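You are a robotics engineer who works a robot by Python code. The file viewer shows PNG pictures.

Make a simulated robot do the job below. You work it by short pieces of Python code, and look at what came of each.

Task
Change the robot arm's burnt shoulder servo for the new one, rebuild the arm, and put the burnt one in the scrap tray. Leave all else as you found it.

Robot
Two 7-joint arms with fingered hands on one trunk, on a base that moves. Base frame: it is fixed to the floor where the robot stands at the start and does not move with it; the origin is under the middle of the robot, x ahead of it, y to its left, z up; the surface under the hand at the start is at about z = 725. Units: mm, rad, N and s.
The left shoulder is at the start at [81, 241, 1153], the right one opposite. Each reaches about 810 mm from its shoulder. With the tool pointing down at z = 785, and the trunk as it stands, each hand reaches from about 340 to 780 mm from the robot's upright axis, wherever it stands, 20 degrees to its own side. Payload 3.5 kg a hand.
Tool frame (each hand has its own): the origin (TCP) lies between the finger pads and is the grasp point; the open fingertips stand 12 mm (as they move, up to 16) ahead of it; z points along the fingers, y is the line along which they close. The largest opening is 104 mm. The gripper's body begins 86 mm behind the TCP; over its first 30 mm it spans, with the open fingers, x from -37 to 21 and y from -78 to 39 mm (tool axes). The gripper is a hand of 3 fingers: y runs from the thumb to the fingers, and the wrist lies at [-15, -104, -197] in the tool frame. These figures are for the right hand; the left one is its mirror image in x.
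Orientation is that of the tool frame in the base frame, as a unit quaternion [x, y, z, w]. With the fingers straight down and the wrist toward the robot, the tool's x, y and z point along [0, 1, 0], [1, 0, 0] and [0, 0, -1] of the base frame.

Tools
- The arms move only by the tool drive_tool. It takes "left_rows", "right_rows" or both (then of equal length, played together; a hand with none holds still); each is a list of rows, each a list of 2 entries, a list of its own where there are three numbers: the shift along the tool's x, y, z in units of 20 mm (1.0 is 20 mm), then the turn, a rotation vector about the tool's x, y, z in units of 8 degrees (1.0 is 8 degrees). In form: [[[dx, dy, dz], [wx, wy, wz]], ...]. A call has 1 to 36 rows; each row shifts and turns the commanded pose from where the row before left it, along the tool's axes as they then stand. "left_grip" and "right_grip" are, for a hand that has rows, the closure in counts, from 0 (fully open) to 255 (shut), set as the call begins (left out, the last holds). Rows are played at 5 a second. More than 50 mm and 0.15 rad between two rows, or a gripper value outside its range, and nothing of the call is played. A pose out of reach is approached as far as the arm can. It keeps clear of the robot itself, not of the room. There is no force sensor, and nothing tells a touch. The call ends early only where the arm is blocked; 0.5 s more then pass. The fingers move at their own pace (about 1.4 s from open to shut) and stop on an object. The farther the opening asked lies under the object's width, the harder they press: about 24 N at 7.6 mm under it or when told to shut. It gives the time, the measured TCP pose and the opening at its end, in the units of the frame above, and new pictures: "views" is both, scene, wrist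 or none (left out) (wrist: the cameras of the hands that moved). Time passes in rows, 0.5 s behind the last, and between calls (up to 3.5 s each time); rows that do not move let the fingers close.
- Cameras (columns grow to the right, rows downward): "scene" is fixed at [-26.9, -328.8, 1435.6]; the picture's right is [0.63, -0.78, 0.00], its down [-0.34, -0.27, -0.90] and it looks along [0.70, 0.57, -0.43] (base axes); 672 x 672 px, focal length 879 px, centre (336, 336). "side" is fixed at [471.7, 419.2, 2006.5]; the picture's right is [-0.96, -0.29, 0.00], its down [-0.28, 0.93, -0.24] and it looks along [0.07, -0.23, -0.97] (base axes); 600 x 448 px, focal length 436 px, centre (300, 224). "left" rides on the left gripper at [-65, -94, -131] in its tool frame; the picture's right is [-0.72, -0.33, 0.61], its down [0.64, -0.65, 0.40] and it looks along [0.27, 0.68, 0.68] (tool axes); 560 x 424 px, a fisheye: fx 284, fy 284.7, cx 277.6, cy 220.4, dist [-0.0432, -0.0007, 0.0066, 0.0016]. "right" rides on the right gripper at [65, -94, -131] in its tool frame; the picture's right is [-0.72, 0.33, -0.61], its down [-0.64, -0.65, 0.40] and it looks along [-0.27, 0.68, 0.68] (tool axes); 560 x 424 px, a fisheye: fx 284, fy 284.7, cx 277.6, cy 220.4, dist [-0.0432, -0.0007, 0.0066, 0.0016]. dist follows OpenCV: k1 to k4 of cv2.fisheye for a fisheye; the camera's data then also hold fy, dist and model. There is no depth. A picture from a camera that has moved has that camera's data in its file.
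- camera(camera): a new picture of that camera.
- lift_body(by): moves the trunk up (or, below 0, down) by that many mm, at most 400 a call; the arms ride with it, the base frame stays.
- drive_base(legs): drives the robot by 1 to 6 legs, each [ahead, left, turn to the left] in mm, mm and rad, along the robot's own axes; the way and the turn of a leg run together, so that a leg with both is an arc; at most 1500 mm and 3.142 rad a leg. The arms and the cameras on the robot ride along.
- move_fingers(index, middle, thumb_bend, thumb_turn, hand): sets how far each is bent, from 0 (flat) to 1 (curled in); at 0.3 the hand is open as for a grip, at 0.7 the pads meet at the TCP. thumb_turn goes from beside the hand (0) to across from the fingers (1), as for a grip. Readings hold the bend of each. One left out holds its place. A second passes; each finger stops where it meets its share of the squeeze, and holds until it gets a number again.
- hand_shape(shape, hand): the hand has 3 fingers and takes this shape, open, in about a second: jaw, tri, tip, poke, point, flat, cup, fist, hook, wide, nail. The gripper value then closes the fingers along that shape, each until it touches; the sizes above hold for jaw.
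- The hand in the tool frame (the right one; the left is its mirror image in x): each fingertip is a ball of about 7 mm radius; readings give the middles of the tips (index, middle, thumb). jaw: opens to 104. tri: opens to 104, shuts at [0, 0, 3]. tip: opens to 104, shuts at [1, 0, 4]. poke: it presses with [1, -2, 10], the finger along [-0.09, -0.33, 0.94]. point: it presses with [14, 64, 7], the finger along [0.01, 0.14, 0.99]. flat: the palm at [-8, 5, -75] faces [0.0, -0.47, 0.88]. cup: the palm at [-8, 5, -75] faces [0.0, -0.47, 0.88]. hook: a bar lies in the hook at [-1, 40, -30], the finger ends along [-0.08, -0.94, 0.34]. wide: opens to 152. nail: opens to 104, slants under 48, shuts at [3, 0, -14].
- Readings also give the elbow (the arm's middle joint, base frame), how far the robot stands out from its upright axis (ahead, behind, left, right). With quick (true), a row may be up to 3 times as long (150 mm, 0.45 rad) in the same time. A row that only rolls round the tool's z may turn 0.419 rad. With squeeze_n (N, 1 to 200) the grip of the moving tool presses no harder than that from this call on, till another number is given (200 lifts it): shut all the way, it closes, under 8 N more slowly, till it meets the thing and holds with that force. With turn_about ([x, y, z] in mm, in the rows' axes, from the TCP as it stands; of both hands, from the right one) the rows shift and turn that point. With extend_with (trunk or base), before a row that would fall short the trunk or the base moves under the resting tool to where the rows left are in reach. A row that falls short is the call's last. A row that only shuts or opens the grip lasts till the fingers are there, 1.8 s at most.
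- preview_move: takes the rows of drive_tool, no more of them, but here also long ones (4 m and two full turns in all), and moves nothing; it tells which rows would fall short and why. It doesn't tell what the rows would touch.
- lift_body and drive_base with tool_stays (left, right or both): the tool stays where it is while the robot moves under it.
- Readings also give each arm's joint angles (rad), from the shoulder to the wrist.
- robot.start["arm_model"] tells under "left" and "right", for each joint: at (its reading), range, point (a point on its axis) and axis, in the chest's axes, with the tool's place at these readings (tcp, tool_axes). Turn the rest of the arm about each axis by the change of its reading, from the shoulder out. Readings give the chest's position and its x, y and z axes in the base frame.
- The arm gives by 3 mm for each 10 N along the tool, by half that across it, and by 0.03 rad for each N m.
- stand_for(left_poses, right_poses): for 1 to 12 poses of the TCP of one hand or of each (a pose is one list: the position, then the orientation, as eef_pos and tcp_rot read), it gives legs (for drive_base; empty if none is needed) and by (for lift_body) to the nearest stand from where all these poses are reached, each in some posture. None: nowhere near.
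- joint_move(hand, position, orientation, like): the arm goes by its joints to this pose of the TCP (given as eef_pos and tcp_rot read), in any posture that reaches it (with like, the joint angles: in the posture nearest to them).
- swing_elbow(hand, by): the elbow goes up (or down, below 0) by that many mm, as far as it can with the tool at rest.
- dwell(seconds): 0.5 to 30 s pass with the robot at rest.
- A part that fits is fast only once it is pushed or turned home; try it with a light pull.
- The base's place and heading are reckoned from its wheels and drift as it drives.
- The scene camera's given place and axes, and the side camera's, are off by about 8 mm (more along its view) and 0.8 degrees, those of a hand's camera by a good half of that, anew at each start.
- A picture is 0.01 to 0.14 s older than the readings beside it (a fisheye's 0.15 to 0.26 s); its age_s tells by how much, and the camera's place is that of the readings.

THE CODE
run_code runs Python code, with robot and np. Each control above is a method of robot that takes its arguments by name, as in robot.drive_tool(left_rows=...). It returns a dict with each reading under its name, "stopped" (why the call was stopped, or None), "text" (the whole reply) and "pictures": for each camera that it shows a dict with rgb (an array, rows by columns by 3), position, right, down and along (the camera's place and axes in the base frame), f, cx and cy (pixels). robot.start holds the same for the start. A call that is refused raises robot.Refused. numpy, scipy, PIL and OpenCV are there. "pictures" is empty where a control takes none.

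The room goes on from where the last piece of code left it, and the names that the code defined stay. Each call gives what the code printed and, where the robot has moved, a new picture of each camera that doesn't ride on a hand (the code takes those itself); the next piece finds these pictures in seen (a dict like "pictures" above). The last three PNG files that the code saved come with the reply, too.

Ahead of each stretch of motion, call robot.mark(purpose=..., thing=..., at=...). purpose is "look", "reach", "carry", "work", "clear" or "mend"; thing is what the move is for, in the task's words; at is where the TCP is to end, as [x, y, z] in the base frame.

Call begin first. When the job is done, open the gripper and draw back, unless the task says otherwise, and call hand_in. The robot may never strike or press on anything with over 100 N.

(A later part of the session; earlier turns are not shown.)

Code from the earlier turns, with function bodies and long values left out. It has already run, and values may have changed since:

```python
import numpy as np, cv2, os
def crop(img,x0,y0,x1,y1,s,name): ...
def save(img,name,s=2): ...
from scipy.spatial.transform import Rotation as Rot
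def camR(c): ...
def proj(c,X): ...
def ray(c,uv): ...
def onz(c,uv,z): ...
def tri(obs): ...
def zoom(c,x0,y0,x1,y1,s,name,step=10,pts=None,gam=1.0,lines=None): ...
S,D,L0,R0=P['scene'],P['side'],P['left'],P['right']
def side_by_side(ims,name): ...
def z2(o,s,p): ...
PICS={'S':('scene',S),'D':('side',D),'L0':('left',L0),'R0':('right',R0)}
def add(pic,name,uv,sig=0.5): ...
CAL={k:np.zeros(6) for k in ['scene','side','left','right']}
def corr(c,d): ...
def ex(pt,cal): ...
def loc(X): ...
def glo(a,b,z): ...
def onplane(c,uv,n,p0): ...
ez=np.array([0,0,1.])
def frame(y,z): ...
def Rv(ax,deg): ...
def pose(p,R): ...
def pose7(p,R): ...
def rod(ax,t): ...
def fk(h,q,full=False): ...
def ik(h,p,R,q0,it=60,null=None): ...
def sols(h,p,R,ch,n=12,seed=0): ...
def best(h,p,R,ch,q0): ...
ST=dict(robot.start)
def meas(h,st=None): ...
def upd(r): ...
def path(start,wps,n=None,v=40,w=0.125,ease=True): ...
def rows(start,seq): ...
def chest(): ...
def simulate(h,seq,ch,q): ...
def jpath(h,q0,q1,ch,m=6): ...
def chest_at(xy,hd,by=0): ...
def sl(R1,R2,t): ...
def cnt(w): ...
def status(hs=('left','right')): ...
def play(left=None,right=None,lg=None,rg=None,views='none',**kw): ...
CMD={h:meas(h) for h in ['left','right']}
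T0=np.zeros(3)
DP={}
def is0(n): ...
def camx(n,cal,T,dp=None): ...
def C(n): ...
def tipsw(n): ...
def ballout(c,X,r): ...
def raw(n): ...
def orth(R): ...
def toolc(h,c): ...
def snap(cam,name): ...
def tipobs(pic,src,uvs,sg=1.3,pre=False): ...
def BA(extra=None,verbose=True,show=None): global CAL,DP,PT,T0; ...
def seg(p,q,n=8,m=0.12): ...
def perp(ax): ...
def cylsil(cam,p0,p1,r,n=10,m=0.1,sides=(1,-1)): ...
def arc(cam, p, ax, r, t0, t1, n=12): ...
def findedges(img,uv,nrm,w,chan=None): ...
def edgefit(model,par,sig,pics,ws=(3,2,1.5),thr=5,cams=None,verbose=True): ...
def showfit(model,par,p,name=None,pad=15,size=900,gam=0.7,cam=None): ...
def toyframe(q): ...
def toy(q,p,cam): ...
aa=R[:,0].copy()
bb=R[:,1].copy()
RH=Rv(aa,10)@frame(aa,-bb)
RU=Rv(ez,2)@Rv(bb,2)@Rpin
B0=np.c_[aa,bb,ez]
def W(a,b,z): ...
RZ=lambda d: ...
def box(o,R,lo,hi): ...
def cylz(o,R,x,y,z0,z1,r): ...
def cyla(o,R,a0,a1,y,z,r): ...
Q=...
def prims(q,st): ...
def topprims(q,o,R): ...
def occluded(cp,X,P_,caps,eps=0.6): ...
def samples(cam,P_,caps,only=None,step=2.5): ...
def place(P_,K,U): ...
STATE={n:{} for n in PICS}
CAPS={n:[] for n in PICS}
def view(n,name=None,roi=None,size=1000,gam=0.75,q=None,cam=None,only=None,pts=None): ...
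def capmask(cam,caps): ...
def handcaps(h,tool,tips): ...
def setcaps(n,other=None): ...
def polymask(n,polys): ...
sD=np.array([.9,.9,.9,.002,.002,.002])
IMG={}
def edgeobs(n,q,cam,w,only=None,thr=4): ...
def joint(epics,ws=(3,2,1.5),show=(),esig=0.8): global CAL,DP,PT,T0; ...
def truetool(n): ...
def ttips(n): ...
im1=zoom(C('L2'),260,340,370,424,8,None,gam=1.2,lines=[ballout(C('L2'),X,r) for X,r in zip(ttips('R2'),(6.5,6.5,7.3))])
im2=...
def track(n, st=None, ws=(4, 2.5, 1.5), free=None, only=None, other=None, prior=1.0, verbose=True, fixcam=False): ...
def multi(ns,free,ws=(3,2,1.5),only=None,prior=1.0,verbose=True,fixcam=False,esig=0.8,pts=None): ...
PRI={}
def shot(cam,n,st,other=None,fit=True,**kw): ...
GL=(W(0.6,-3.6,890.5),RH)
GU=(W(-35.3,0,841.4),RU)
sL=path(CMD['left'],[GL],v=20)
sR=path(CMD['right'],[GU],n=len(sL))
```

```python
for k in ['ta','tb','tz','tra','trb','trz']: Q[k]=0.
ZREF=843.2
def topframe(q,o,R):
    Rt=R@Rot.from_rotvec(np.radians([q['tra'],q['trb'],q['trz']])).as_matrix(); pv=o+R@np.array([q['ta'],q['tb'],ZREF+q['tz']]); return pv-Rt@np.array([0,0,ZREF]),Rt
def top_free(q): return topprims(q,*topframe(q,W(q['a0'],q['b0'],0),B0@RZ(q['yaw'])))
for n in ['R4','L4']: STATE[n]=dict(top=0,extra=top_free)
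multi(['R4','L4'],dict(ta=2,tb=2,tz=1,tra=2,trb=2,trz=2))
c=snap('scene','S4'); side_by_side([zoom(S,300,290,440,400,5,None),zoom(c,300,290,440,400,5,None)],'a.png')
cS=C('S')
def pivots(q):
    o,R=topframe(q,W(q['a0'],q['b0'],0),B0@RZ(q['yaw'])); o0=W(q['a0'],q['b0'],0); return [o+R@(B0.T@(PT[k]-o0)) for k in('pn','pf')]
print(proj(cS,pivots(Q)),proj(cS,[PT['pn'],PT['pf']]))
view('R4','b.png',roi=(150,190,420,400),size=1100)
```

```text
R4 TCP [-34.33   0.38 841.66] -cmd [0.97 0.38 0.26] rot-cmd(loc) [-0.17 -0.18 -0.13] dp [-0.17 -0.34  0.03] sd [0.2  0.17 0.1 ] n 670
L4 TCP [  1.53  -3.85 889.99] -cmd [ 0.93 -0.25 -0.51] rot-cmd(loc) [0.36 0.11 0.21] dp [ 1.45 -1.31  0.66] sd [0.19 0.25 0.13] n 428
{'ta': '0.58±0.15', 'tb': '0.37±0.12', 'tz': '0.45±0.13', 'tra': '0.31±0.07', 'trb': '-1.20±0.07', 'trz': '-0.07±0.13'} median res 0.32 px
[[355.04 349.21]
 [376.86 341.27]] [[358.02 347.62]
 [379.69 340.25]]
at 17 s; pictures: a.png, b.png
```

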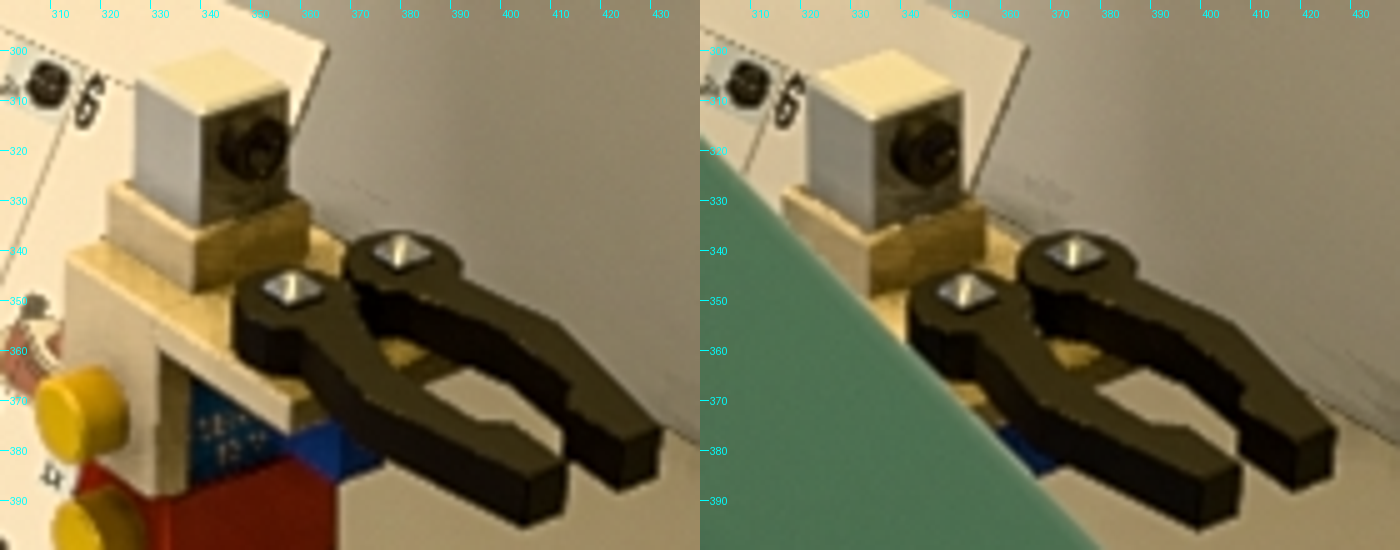

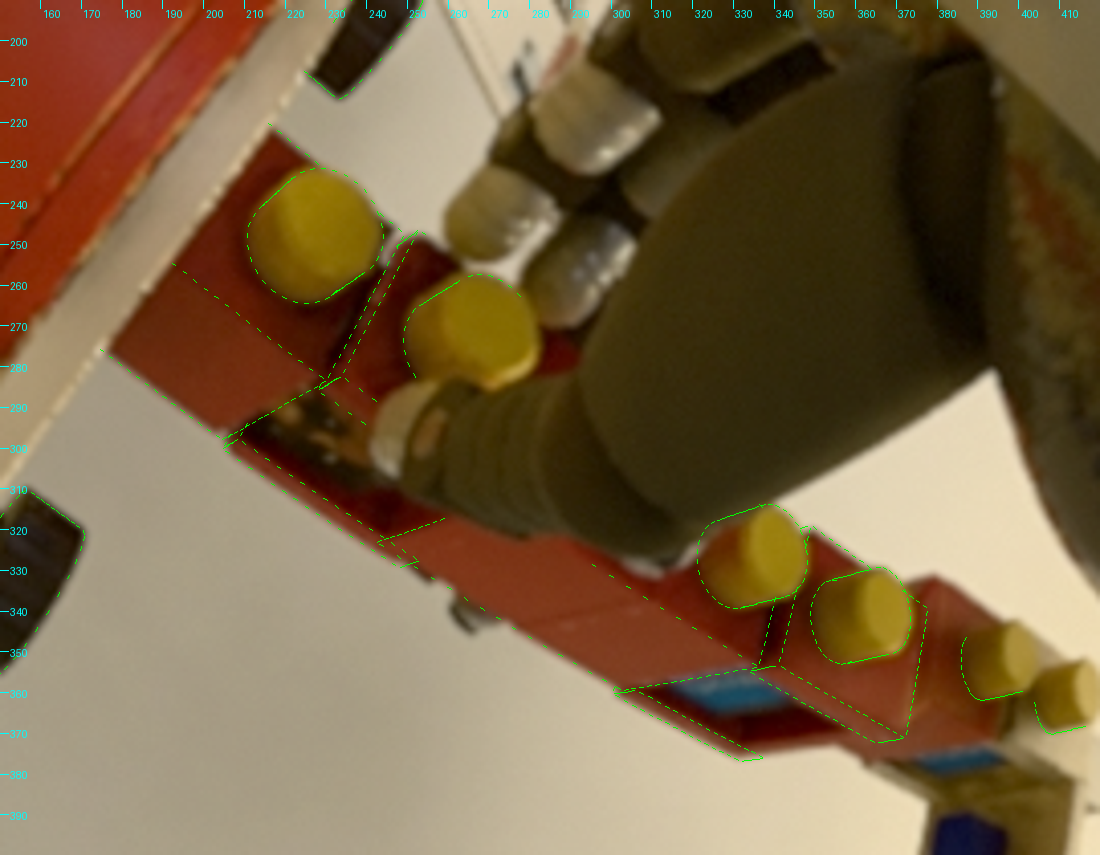

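```python
robot.mark(purpose="work",thing="upper shoulder pin",at=list(map(float,W(-95,0,841.4))))
GU=(CMD['right'][0]-0.6*aa-0.2*bb,RU)
r=play(right=[GU]*3,rg=255)
shot('right','R5',dict(top=0,extra=top_free),free=dict(ta=1,tb=1,tz=1,tra=1,trb=1,trz=1))
view('R5','a.png',roi=(190,210,330,330),size=900)
print([loc(x) for x in ttips('R5')])
```

```text
t 18.6 stopped None
right loc [-34.64   0.33 841.6 ] err(loc) [1.26 0.53 0.2 ] rot err deg [-0.24 -0.18 -0.23] w 11.0 tips [[6.2, 10.3, 4.5], [-11.3, 11.3, 2.6], [-1.1, -13.4, 1.6]] q [0.534, 0.841, -2.011, 1.698, -1.567, -1.374, 0.822] el [-157. -274. 1084.]
R5 tool(cam) [-36.37   0.58 841.09] minus cmd [-0.47  0.78 -0.31] rot [-0.12 -0.13 -0.22] minus reading [-1.73  0.25 -0.51]
R5 TCP [-35.47  -0.02 840.95] -cmd [ 0.43  0.18 -0.45] rot-cmd(loc) [-0.17 -0.18 -0.23] dp [-0.78  0.8   0.12] sd [0.21 0.18 0.11] n 697
{'ta': '0.27±0.44', 'tb': '0.03±0.25', 'tz': '0.05±0.24', 'tra': '-0.72±0.11', 'trb': '-1.44±0.19', 'trz': '0.39±0.17'} median res 0.30 px
[array([-31.49,  10.39, 834.57]), array([-32.86,  11.4 , 852.12]), array([-33.42, -13.36, 842.04])]
at 19 s; pictures: scene, side, a.png
```

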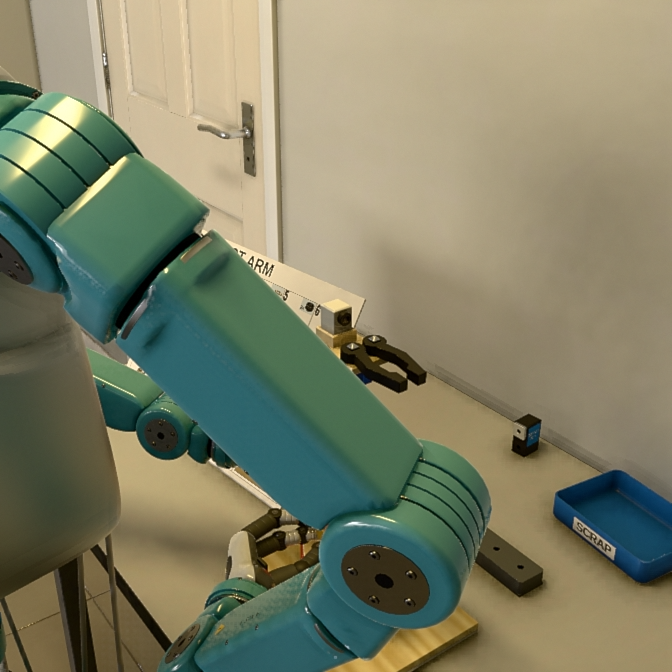

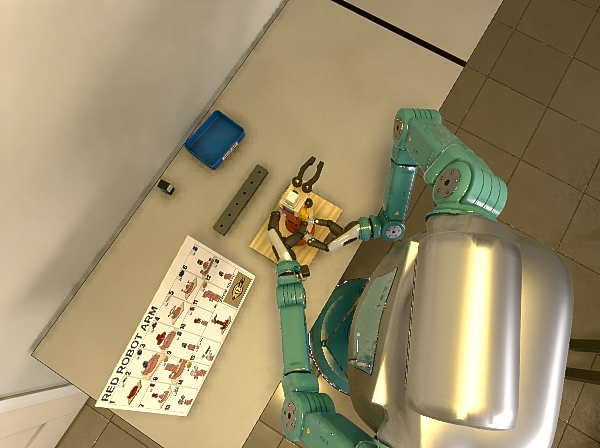

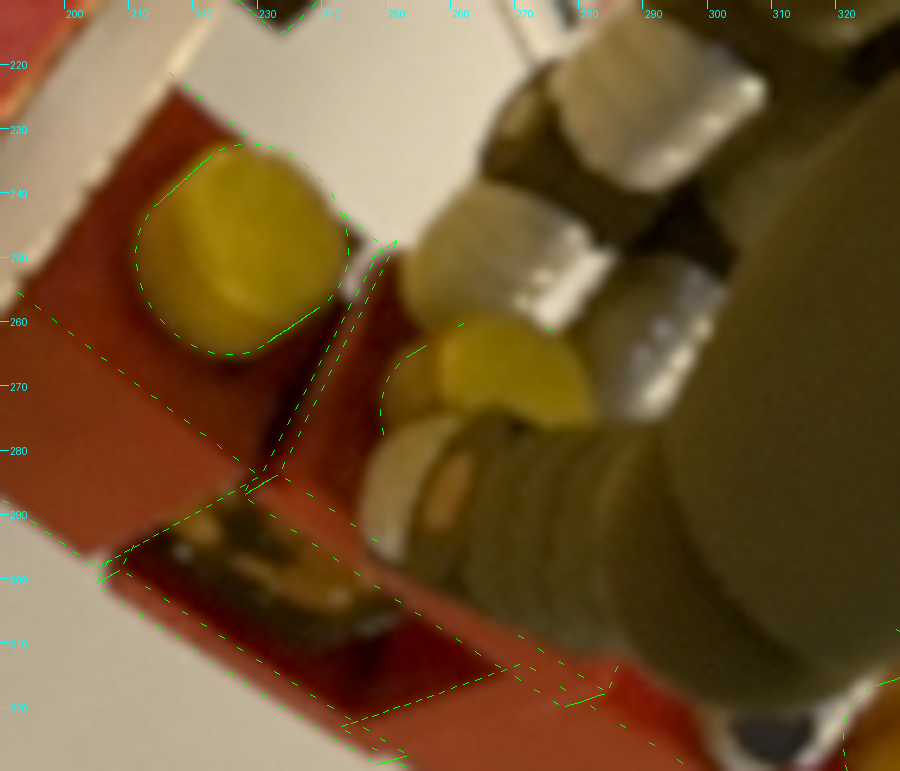

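```python
p0=CMD['right'][0]
r=play(right=[(p0-d*aa,RU) for d in (1.5,4,8,12,14)])
shot('right','R6',dict(top=0,up=0,extra=top_free),free=dict(ta=1,tb=1,tz=1,tra=1,trb=1,trz=1))
view('R6','a.png',roi=(180,210,330,330),size=1000)
shot('left','L6',dict(top=0,up=0,extra=top_free),other=['R6'],fit=False)
zoom(C('L6'),170,290,350,424,6,'b.png',gam=0.8)
print([loc(x) for x in ttips('R6')])
```

```text
t 20.1 stopped None
right loc [-48.43  -0.23 840.5 ] err(loc) [ 1.47 -0.03 -0.9 ] rot err deg [-0.15 -0.11 -0.32] w 10.6 tips [[6.2, 10.3, 4.5], [-11.4, 11.7, 3.6], [0.1, -12.0, 1.9]] q [0.506, 0.838, -2.014, 1.709, -1.581, -1.395, 0.799] el [-166. -273. 1077.]
R6 tool(cam) [-49.01  -0.02 839.87] minus cmd [ 0.89  0.18 -1.53] rot [-0.17  0.01 -0.1 ] minus reading [-0.57  0.21 -0.63]
R6 TCP [-49.17  -0.28 840.47] -cmd [ 0.73 -0.08 -0.93] rot-cmd(loc) [-0.11 -0.01 -0.08] dp [ 0.43  0.43 -0.14] sd [0.23 0.2  0.13] n 702
{'ta': '-0.99±0.46', 'tb': '-0.59±0.24', 'tz': '-0.91±0.25', 'tra': '-0.34±0.10', 'trb': '-0.69±0.18', 'trz': '0.57±0.18'} median res 0.27 px
L6 tool(cam) [  0.79  -3.32 889.17] minus cmd [ 0.19  0.28 -1.33] rot [0.04 0.07 0.14] minus reading [-0.56 -1.03 -0.63]
[array([-45.23,  10.15, 834.09]), array([-45.57,  11.57, 851.71]), array([-46.87, -12.21, 840.32])]
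at 20 s; pictures: scene, side, a.png, b.png
```

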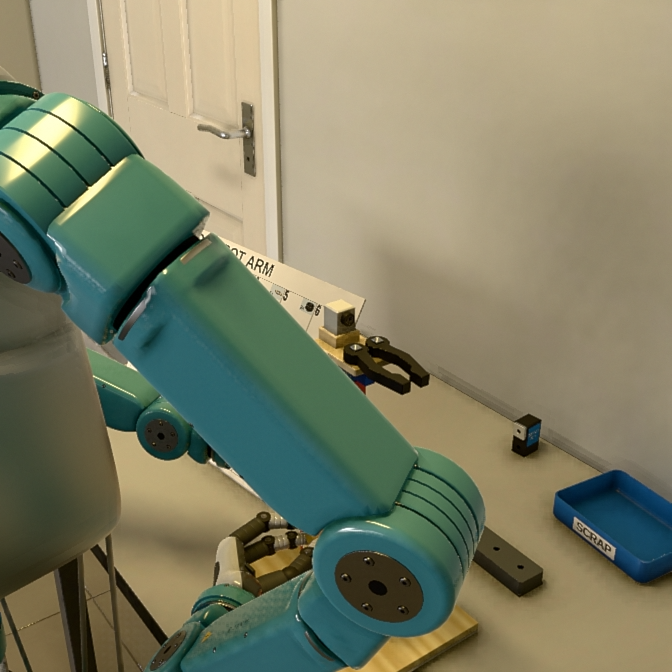

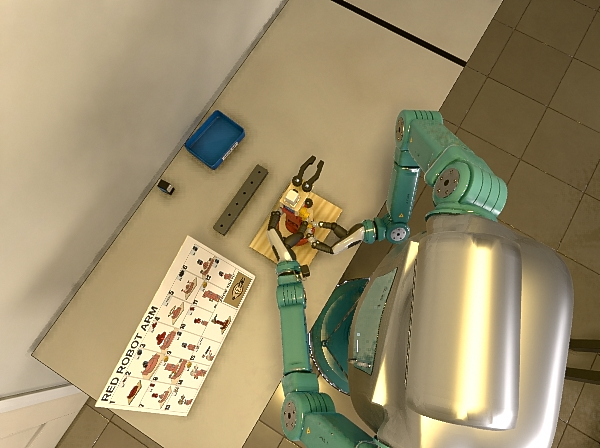

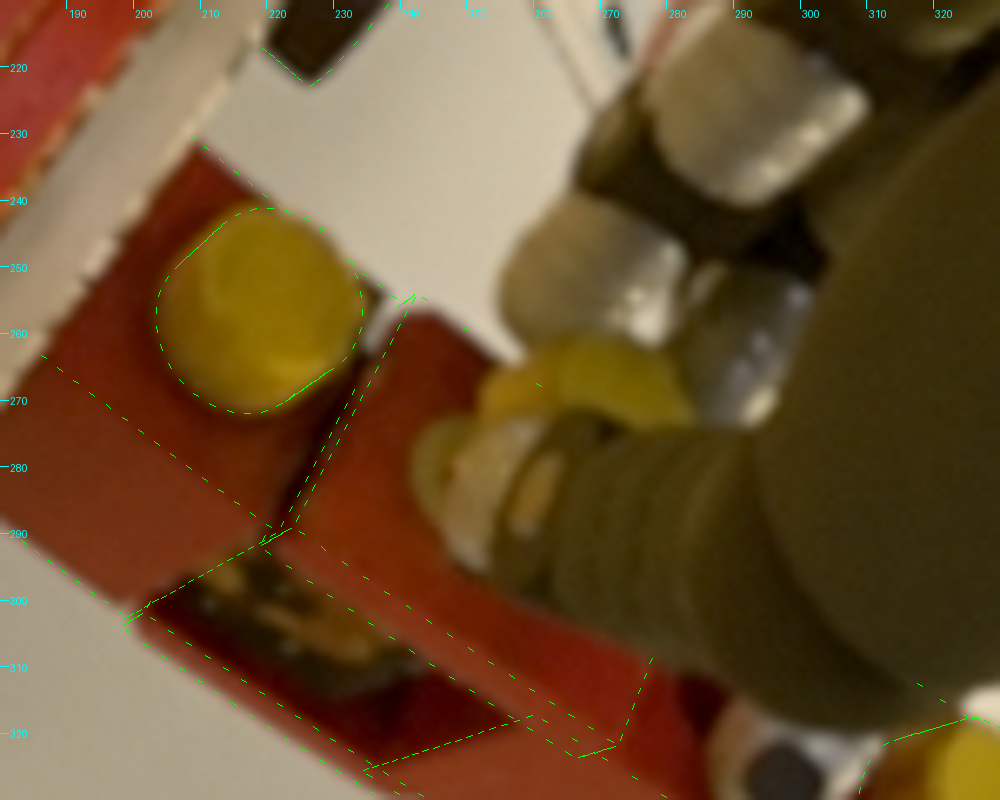

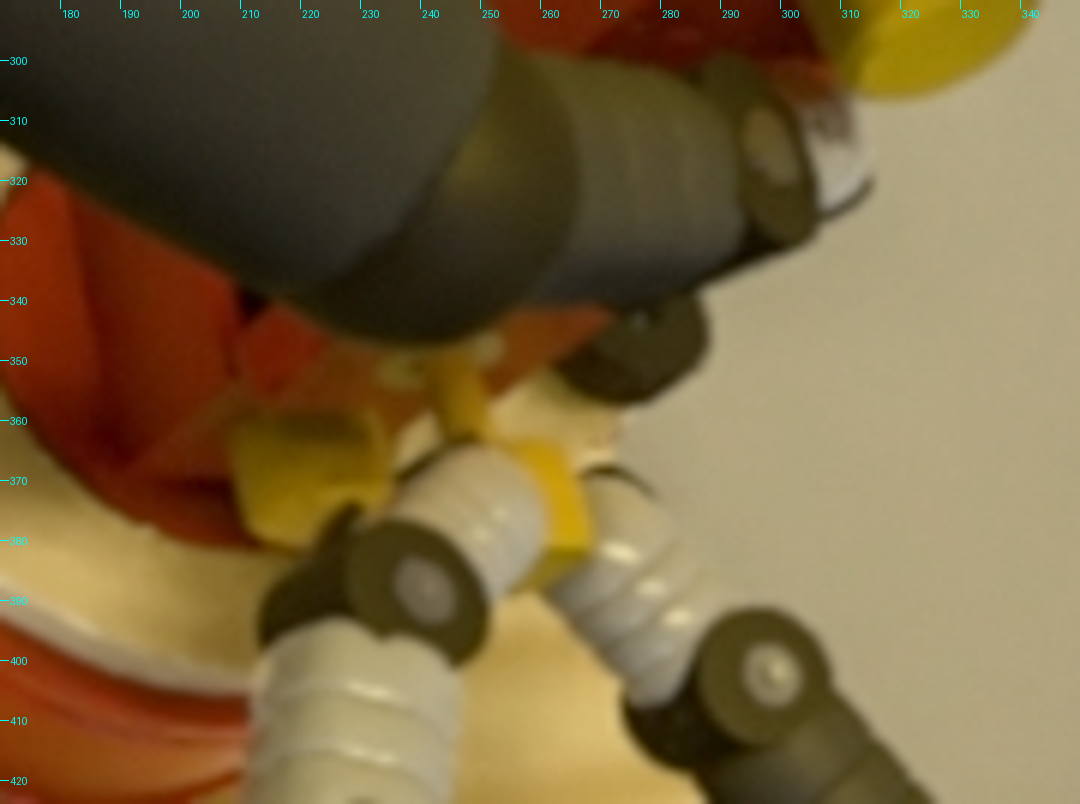

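```python
p0=CMD['right'][0]+0.5*ez
r=play(right=[(p0-d*aa,RU) for d in (4,12,22,32,41,47,49)])
shot('right','R7',dict(top=0,up=0,extra=top_free),free=dict(ta=1,tb=1,tz=1,tra=1,trb=1,trz=1))
view('R7','a.png',roi=(170,220,320,340),size=1100)
shot('left','L7',dict(top=0,up=0,extra=top_free),other=['R7'],fit=False)
zoom(C('L7'),170,290,350,424,6,'b.png',gam=0.8)
print([loc(x) for x in ttips('R7')])
```

```text
t 22.1 stopped None
right loc [-98.6    0.91 842.6 ] err(loc) [0.3  1.11 0.7 ] rot err deg [-0.15 -0.11 -0.16] w 11.9 tips [[6.2, 10.3, 4.5], [-11.4, 11.7, 3.6], [0.1, -12.0, 1.9]] q [0.407, 0.815, -2.028, 1.731, -1.635, -1.471, 0.724] el [-187. -272. 1068.]
R7 tool(cam) [-98.78   0.76 842.19] minus cmd [0.12 0.96 0.29] rot [-0.15 -0.1  -0.1 ] minus reading [-0.18 -0.14 -0.41]
R7 TCP [-97.42  -0.97 841.76] -cmd [ 1.48 -0.77 -0.14] rot-cmd(loc) [-0.12 -0.03 -0.14] dp [-1.36  1.47 -0.42] sd [0.31 0.25 0.18] n 729
{'ta': '-1.10±0.53', 'tb': '-0.58±0.25', 'tz': '-0.87±0.25', 'tra': '0.03±0.10', 'trb': '-0.58±0.19', 'trz': '0.12±0.20'} median res 0.31 px
L7 tool(cam) [  0.85  -3.38 889.17] minus cmd [ 0.25  0.22 -1.33] rot [0.06 0.03 0.13] minus reading [-0.52 -1.   -0.63]
[array([-93.47,   9.45, 835.38]), array([-93.81,  10.87, 853.  ]), array([-95.14, -12.91, 841.62])]
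at 22 s; pictures: scene, side, a.png, b.png
```

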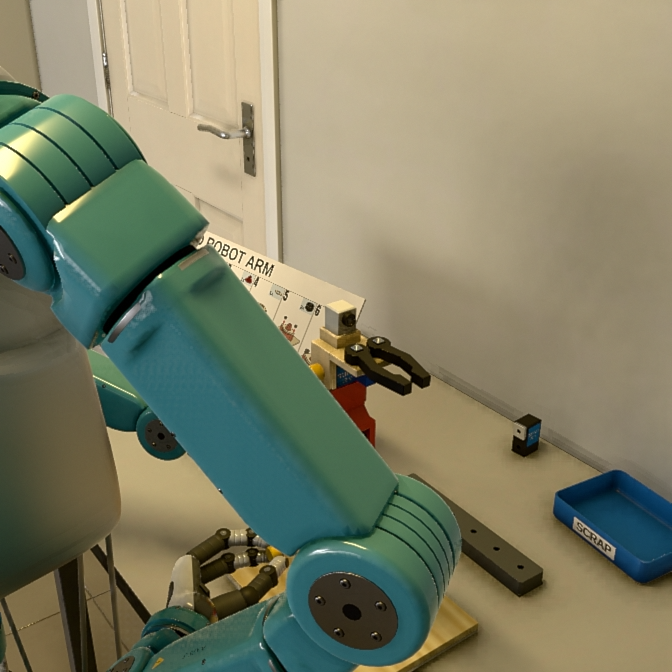

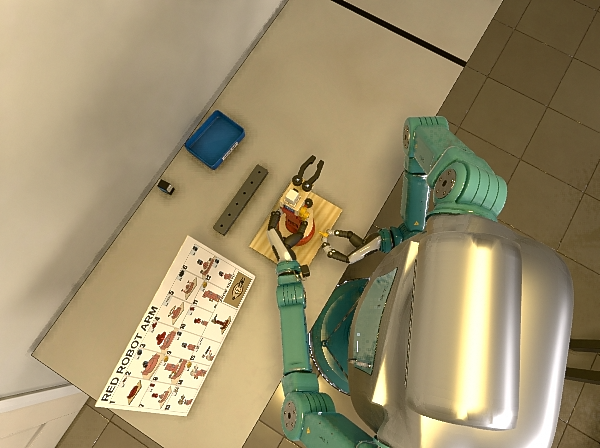

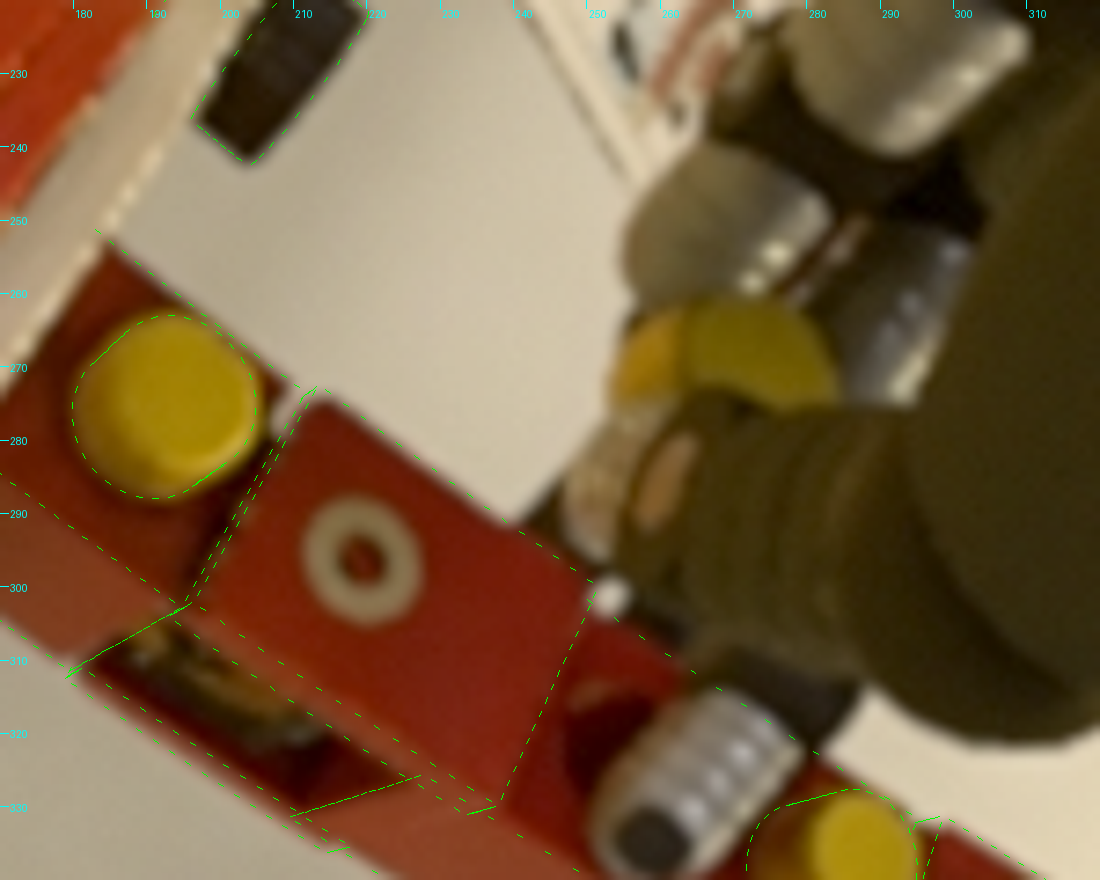

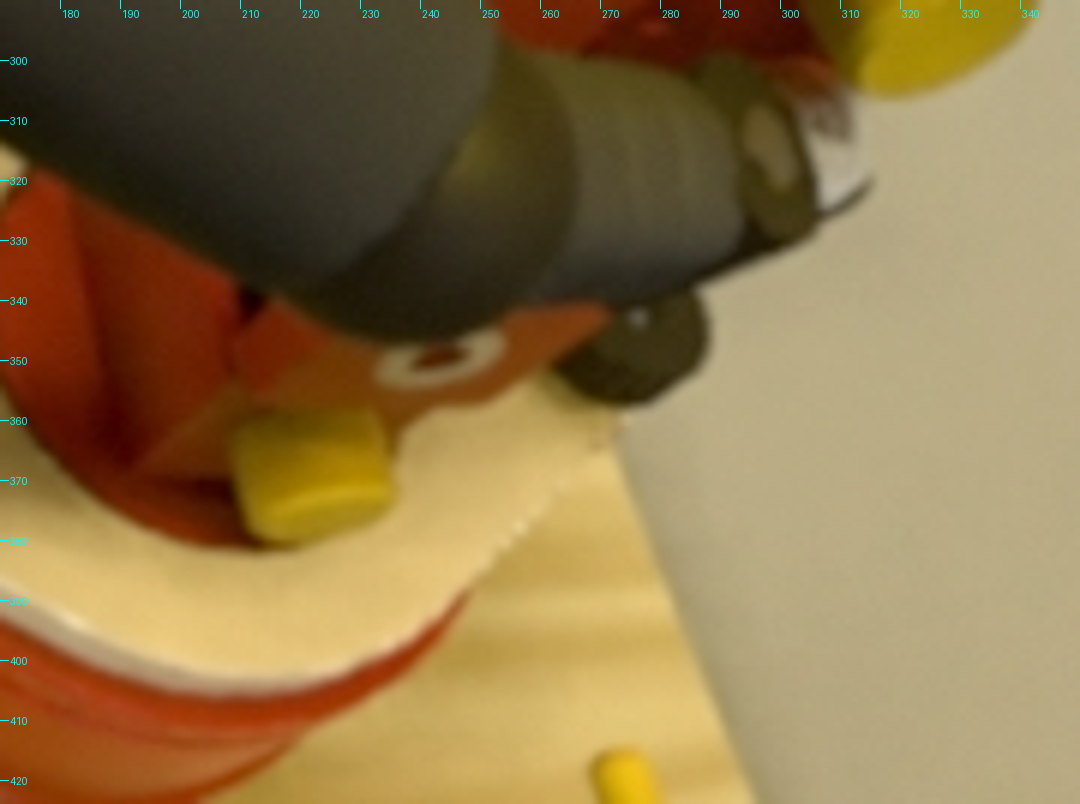

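```python
for k,v in dict(px=-2.2,py=0.9,pz=-0.3,prx=0,pry=0,pl=22,pr=2.5).items(): Q[k]=v
def pinframe(q,tool,sfx=''):
    p,R=tool; Rp=R@Rot.from_rotvec(np.radians([q['prx'+sfx],q['pry'+sfx],0])).as_matrix(); return p+R@np.array([q['px'+sfx],q['py'+sfx],q['pz'+sfx]]),Rp
def pinprims(q,o,R):
    return {'phead':cylz(o,R,0,0,0,q['hl'],q['r']),'pshaft':cylz(o,R,0,0,q['hl'],q['hl']+q['pl'],q['pr'])}
pR,RR=truetool('R5'); print('pin in tool at grip',RR.T@(W(Q['a0']-Q['fa']-Q['hl'],Q['b0'],Q['zup'])-pR),RR.T@aa)
x=RR.T@(W(Q['a0']-Q['fa']-Q['hl'],Q['b0'],Q['zup'])-pR); d=RR.T@aa
Q.update(px=x[0],py=x[1],pz=x[2],prx=-np.degrees(d[1]),pry=np.degrees(d[0]))
track('L7',free=dict(ta=1,tb=1,tz=1,tra=1,trb=1,trz=1))
print(loc(onplane(C('L7'),(272.5,415.5),bb,W(0,0,0))),loc(onz(C('L7'),(272.5,415.5),843.2)))
print('ring R7',loc(onplane(C('R7'),(219.3,296.5),aa,W(-24.9,0,0))),'ring L7',loc(onplane(C('L7'),(243.2,349.3),aa,W(-24.9,0,0))),loc(tri([(C('R7'),np.array((219.3,296.5))),(C('L7'),np.array((243.2,349.3)))])[0]))
TOOLS={}
def with_pin(rn,base=top_free):
    TOOLS[rn]=truetool(rn)
    return lambda q:{**(base(q) if base else {}),**pinprims(q,*pinframe(q,TOOLS[rn]))}
for n in ['R7','L7']: STATE[n]=dict(top=0,up=0,extra=with_pin('R7'))
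c=shot('scene','S7',STATE['R7'],other=['R7'],fit=False)
ims=[view('R7',None,roi=(220,240,300,320),size=560),view('L7',None,roi=(240,384,320,424),size=560),view('S7',None,roi=(240,520,320,600),size=560)]
side_by_side(ims,'a.png')
```

```text
pin in tool at grip [-2.24  0.9   0.12] [-0.03 -0.03  1.  ]
L7 TCP [  0.9   -2.94 890.26] -cmd [ 0.3   0.66 -0.24] rot-cmd(loc) [0.03 0.02 0.19] dp [ 0.38 -0.76 -0.69] sd [0.3  0.44 0.35] n 530
{'ta': '-0.88±0.21', 'tb': '1.14±0.33', 'tz': '0.31±0.36', 'tra': '0.19±0.14', 'trb': '-0.25±0.09', 'trz': '-0.13±0.16'} median res 0.34 px
[-71.66   0.   846.2 ] [-71.26  -2.58 843.2 ]
ring R7 [-24.9    0.72 842.63] ring L7 [-24.9    2.2  844.15] [-24.24   1.07 842.81]
at 22 s; pictures: a.png
```

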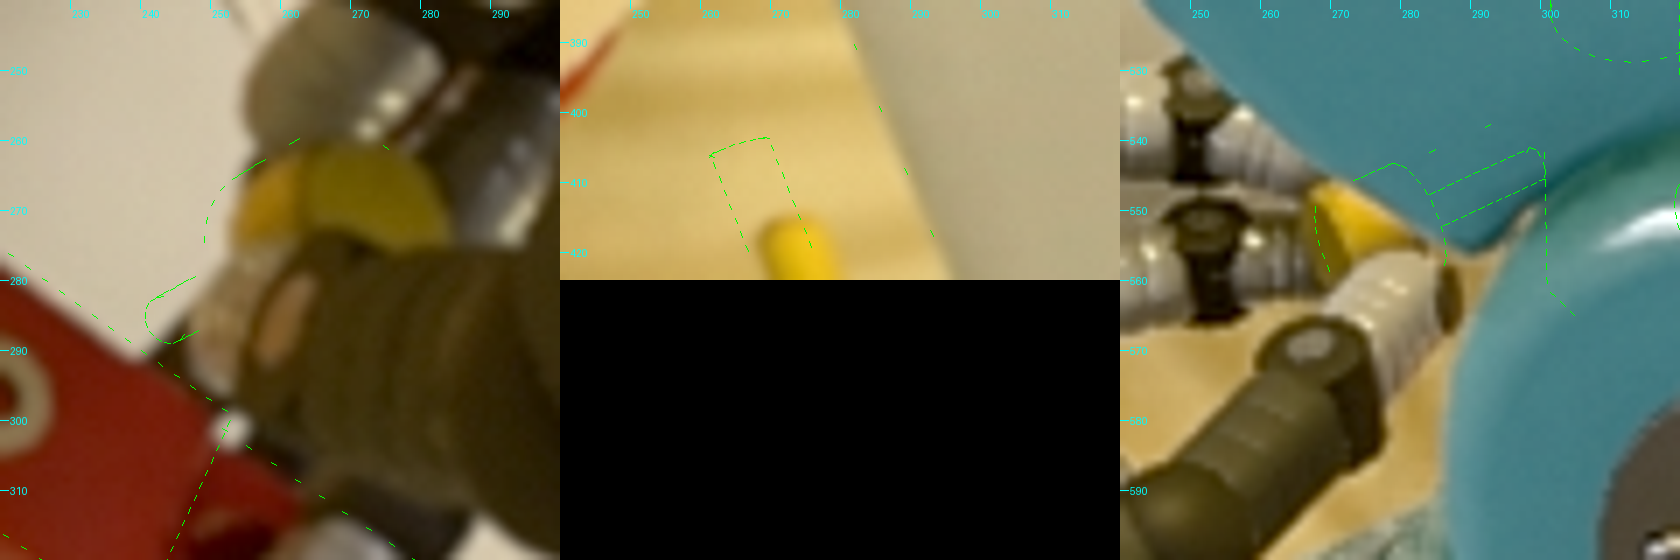

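```python
GLc=CMD['left']; LHOME=truetool('L7')
robot.mark(purpose="carry",thing="upper arm of the robot arm",at=list(map(float,W(0,-3.6,935))))
r=play(left=[(GLc[0]+d*ez,RH) for d in (1.5,4,7,10)])
Q.update(pl=14,tz=10)
shot('right','R8',dict(top=0,up=0,extra=top_free),free=dict(ta=2,tb=2,tz=3,tra=2,trb=2,trz=2))
view('R8','a.png',roi=(100,170,400,400),size=1200)
```

```text
t 23.3 stopped None
left loc [  1.8   -1.24 899.7 ] err(loc) [ 1.2   2.36 -0.8 ] rot err deg [0.19 0.07 0.13] w 32.5 tips [[-5.3, 22.5, 3.7], [11.4, 22.1, 3.9], [2.4, -26.5, 3.1]] q [0.56, 0.045, -1.36, 1.194, 0.639, 0.133, 1.337] el [-272.  396. 1018.]
R8 tool(cam) [-98.48   0.81 842.2 ] minus cmd [0.42 1.01 0.3 ] rot [-0.15 -0.1  -0.11] minus reading [-0.19 -0.07 -0.4 ]
R8 TCP [-98.54  -0.1  841.84] -cmd [ 0.36  0.1  -0.06] rot-cmd(loc) [-0.17 -0.07 -0.19] dp [-0.16  0.3  -0.75] sd [0.31 0.26 0.19] n 738
{'ta': '-0.56±0.58', 'tb': '-0.79±0.27', 'tz': '7.35±0.27', 'tra': '-1.24±0.11', 'trb': '-1.99±0.22', 'trz': '-0.53±0.21'} median res 0.32 px
at 23 s; pictures: scene, side, a.png
```

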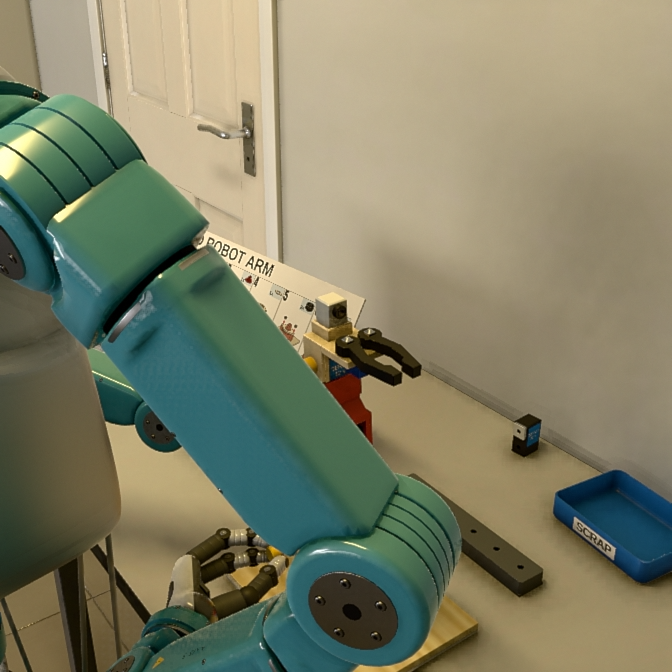

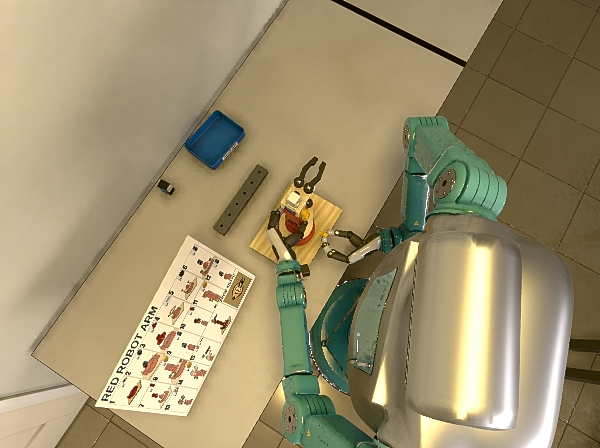

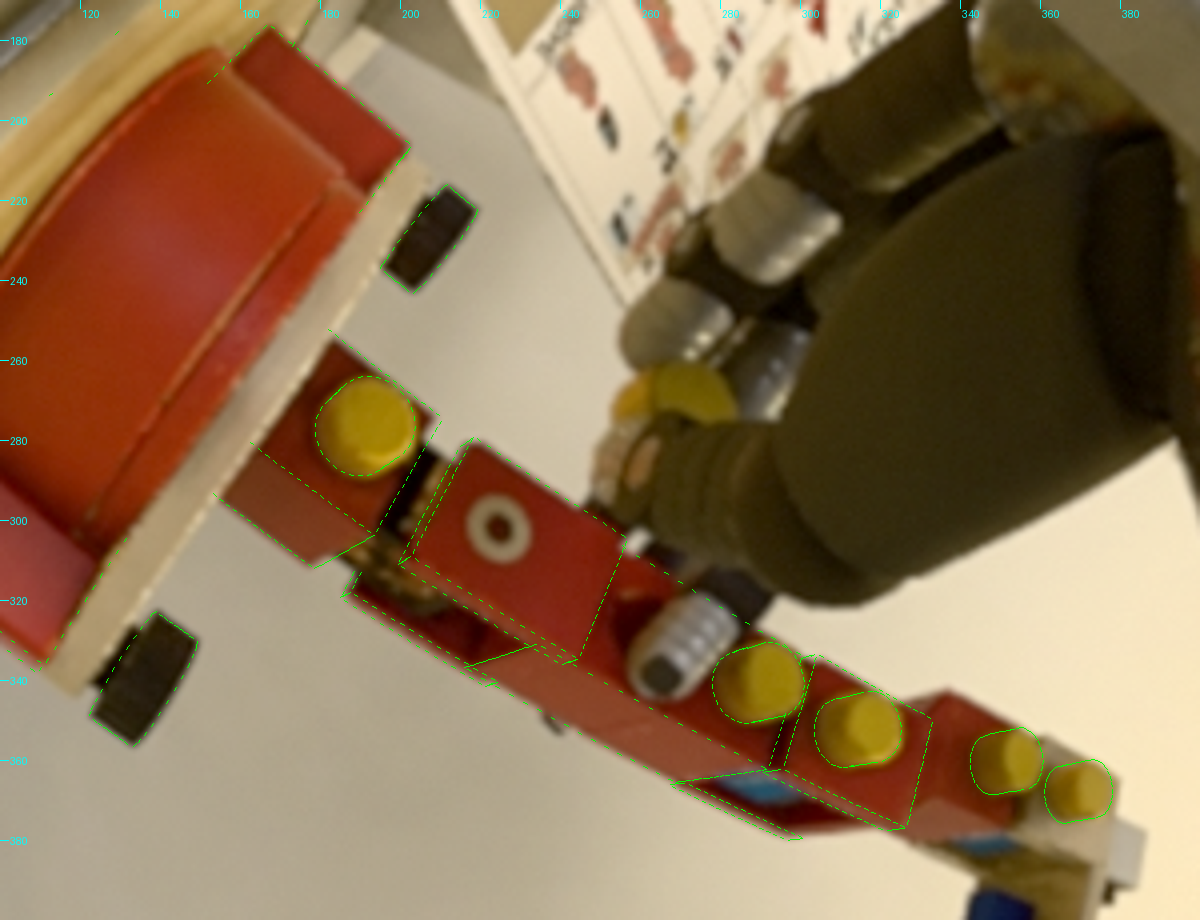

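```python
shot('left','L8',dict(top=0,up=0,extra=top_free),other=['R8'],fit=False)
multi(['R8','L8'],dict(ta=2,tb=2,tz=3,tra=2,trb=2,trz=2))
def intop(X): o,R=topframe(Q,W(Q['a0'],Q['b0'],0),B0@RZ(Q['yaw'])); return R.T@(X-o)
print([intop(x) for x in ttips('L8')])
side_by_side([zoom(C('L4'),200,170,360,360,4.5,None,gam=0.7),zoom(C('L8'),200,170,360,360,4.5,None,gam=0.7)],'a.png')
side_by_side([zoom(C('R7'),220,290,300,360,9,None,gam=0.7),zoom(C('R8'),220,290,300,360,9,None,gam=0.7)],'b.png')
print(ST['text'])
```

```text
L8 tool(cam) [  1.7   -1.72 900.12] minus cmd [ 1.1   1.88 -0.38] rot [0.01 0.17 0.19] minus reading [-0.1  -0.48  0.42]
R8 TCP [-98.97  -0.24 841.85] -cmd [-0.07 -0.04 -0.05] rot-cmd(loc) [-0.12 -0.12 -0.22] dp [-0.06  0.01 -1.11] sd [0.3  0.25 0.17] n 741
L8 TCP [  0.28  -2.56 898.76] -cmd [-0.32  1.04 -1.74] rot-cmd(loc) [-0.14  0.11  0.21] dp [-0.    2.39  0.02] sd [0.21 0.26 0.17] n 338
{'ta': '-2.33±0.15', 'tb': '-1.63±0.13', 'tz': '6.78±0.14', 'tra': '-1.17±0.07', 'trb': '-2.03±0.08', 'trz': '-0.83±0.17'} median res 0.37 px
[array([ 27.01,  -7.01, 895.47]), array([ 25.95,  -4.03, 879.07]), array([-22.26,  -5.83, 889.85])]
t: 23.3
left_eef_pos: [574.4, 127.9, 899.7]
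left_tcp_rot: [0.605, 0.471, -0.507, 0.393]
left_gripper_width: 32.5
left_shape: jaw
left_bend: [0.58, 0.58, 0.58, 1.0]
left_fingertips: [[-5.3, 22.5, 3.7], [11.4, 22.1, 3.9], [2.4, -26.5, 3.1]]
left_joint angles: [0.56, 0.045, -1.36, 1.194, 0.639, 0.133, 1.337]
left_elbow: [407.7, 580.5, 1017.6]
right_eef_pos: [478.0, 154.9, 842.6]
right_tcp_rot: [0.078, 0.714, -0.077, 0.691]
right_gripper_width: 11.9
right_shape: jaw
right_bend: [0.68, 0.67, 0.65, 1.0]
right_fingertips: [[6.2, 10.3, 4.5], [-11.4, 11.7, 3.6], [0.1, -12.0, 1.9]]
right_joint angles: [0.407, 0.815, -2.028, 1.731, -1.634, -1.47, 0.724]
right_elbow: [324.0, -87.4, 1068.5]
left joints allow a turn about the tool's z of: [0.698, -1.222]
trunk travel left (down, up): [-380.0, 374.0]
robot x, y, heading: [214.6, 359.8, 0.007]
stands out: [425.0, 240.0, 299.0, 517.0]
chest position: [242.3, 353.8, 1285.9]
chest axes: [[0.9973, 0.001, -0.0729], [-0.001, 1.0, 0.0001], [0.0729, 0.0, 0.9973]]
at 23 s; pictures: a.png, b.png
```

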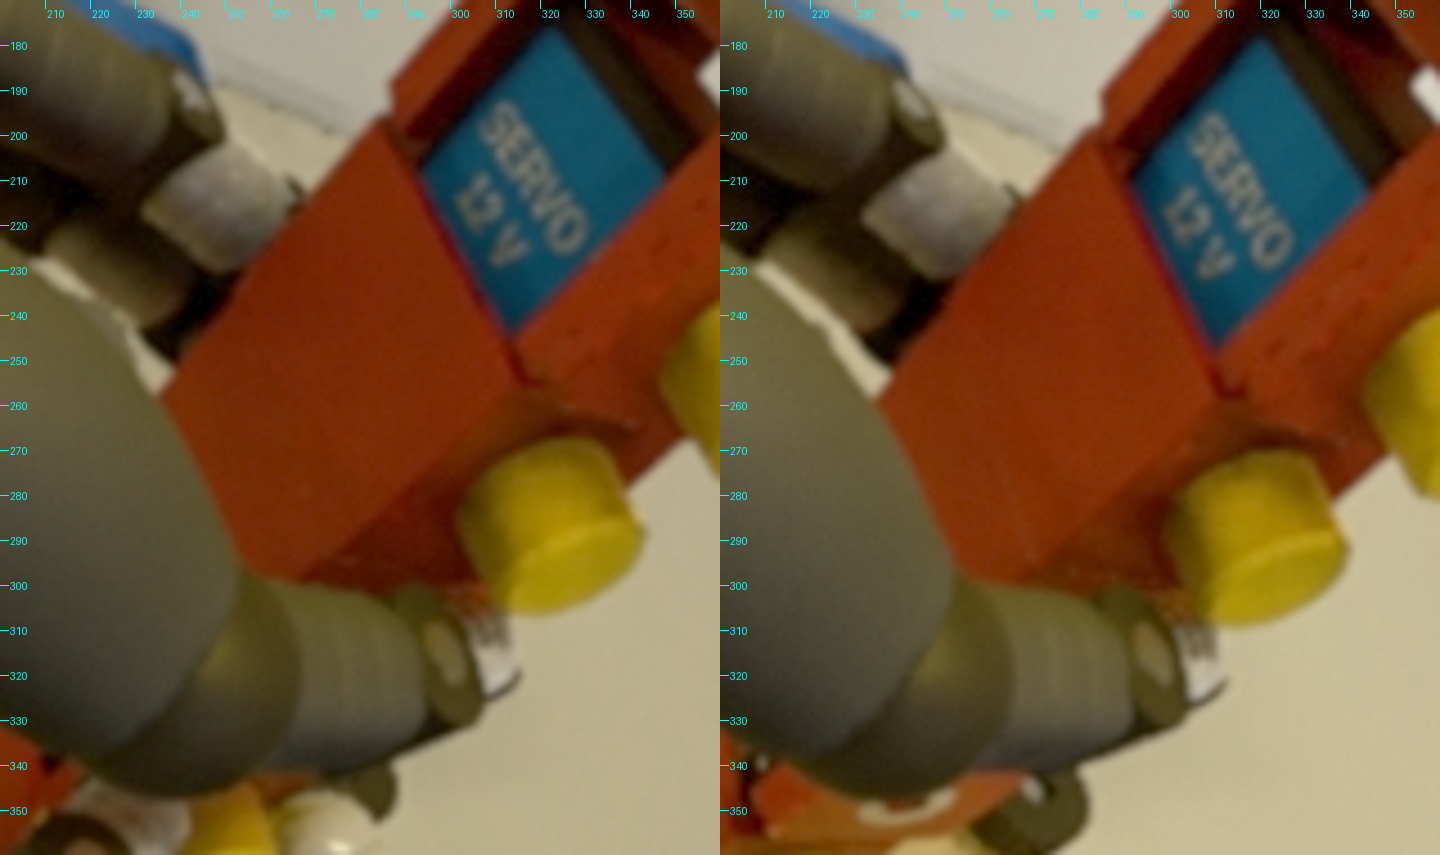

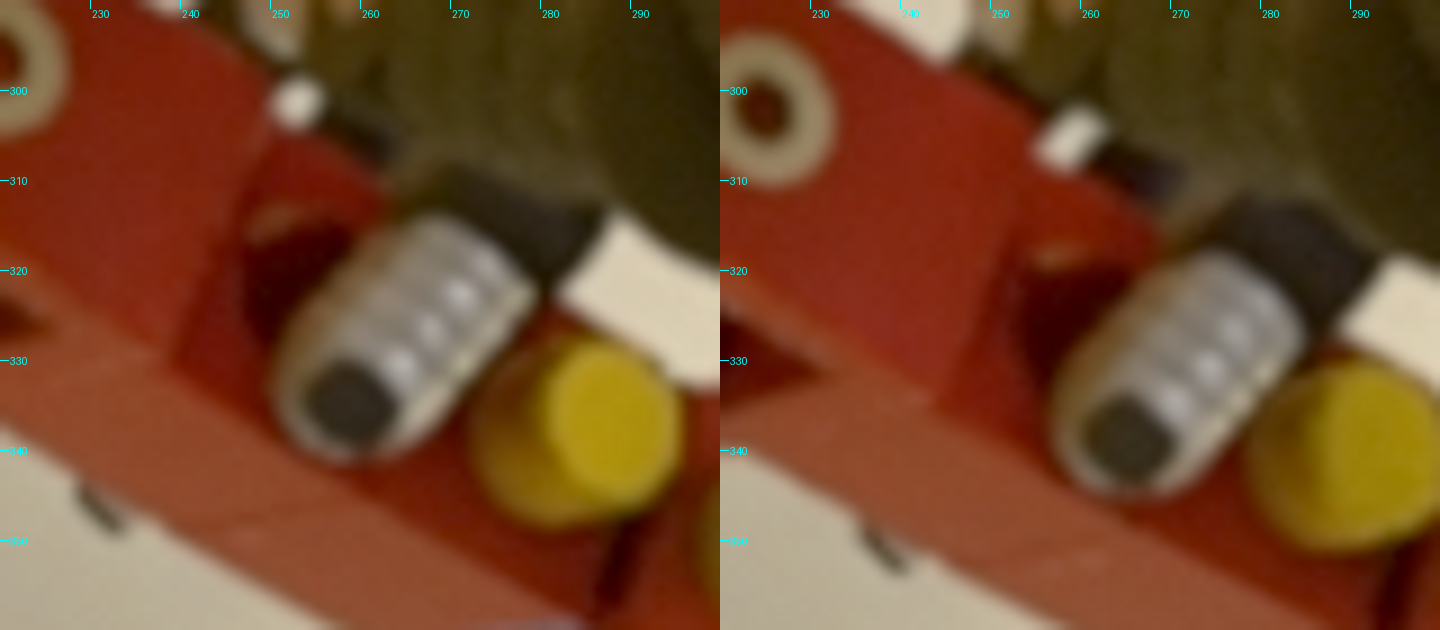

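```python
r=play(left=[(GLc[0]+d*ez,RH) for d in (14,21,29,37,43,45)])
Q.update(tz=41.5)
shot('right','R9',dict(top=0,up=0,extra=top_free),fit=False)
shot('left','L9',dict(top=0,up=0,extra=top_free),other=['R9'],fit=False)
multi(['R9','L9'],dict(ta=3,tb=3,tz=3,tra=3,trb=3,trz=3),ws=(6,4,2.5,1.5))
print([intop(x) for x in ttips('L9')])
view('R9','a.png',roi=(140,220,400,424),size=1300); view('L9','b.png',roi=(130,100,480,424),size=1200)
```

```text
t 25.0 stopped None
left loc [  2.1   -1.58 935.8 ] err(loc) [1.5  2.02 0.3 ] rot err deg [-0.21  0.18  0.2 ] w 28.2 tips [[-5.8, 20.1, 4.1], [11.2, 19.2, 2.8], [-1.6, -15.3, 0.7]] q [0.525, 0.073, -1.262, 1.353, 0.628, -0.009, 1.297] el [-280.  399. 1015.]
R9 tool(cam) [-98.57   0.78 842.09] minus cmd [0.33 0.98 0.19] rot [-0.14 -0.1  -0.11] minus reading [-0.26 -0.2  -0.41]
L9 tool(cam) [  1.55  -2.52 936.24] minus cmd [0.95 1.08 0.74] rot [-0.32  0.14  0.15] minus reading [-0.55 -0.94  0.44]
R9 TCP [-98.69  -0.29 841.8 ] -cmd [ 0.21 -0.09 -0.1 ] rot-cmd(loc) [-0.13 -0.09 -0.2 ] dp [-0.21  0.33 -0.89] sd [0.31 0.25 0.18] n 430
L9 TCP [  0.85  -2.53 935.77] -cmd [0.25 1.07 0.27] rot-cmd(loc) [-0.43  0.03  0.23] dp [-0.11  1.07 -0.35] sd [0.28 0.37 0.3 ] n 258
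{'ta': '1.54±0.18', 'tb': '-2.23±0.20', 'tz': '39.52±0.22', 'tra': '-0.14±0.16', 'trb': '-4.20±0.14', 'trz': '1.68±0.28'} median res 0.30 px
[array([ 23.35,  -6.9 , 899.7 ]), array([ 21.34,  -2.71, 883.27]), array([-12.1 ,  -1.92, 898.75])]
at 25 s; pictures: scene, side, a.png, b.png
```

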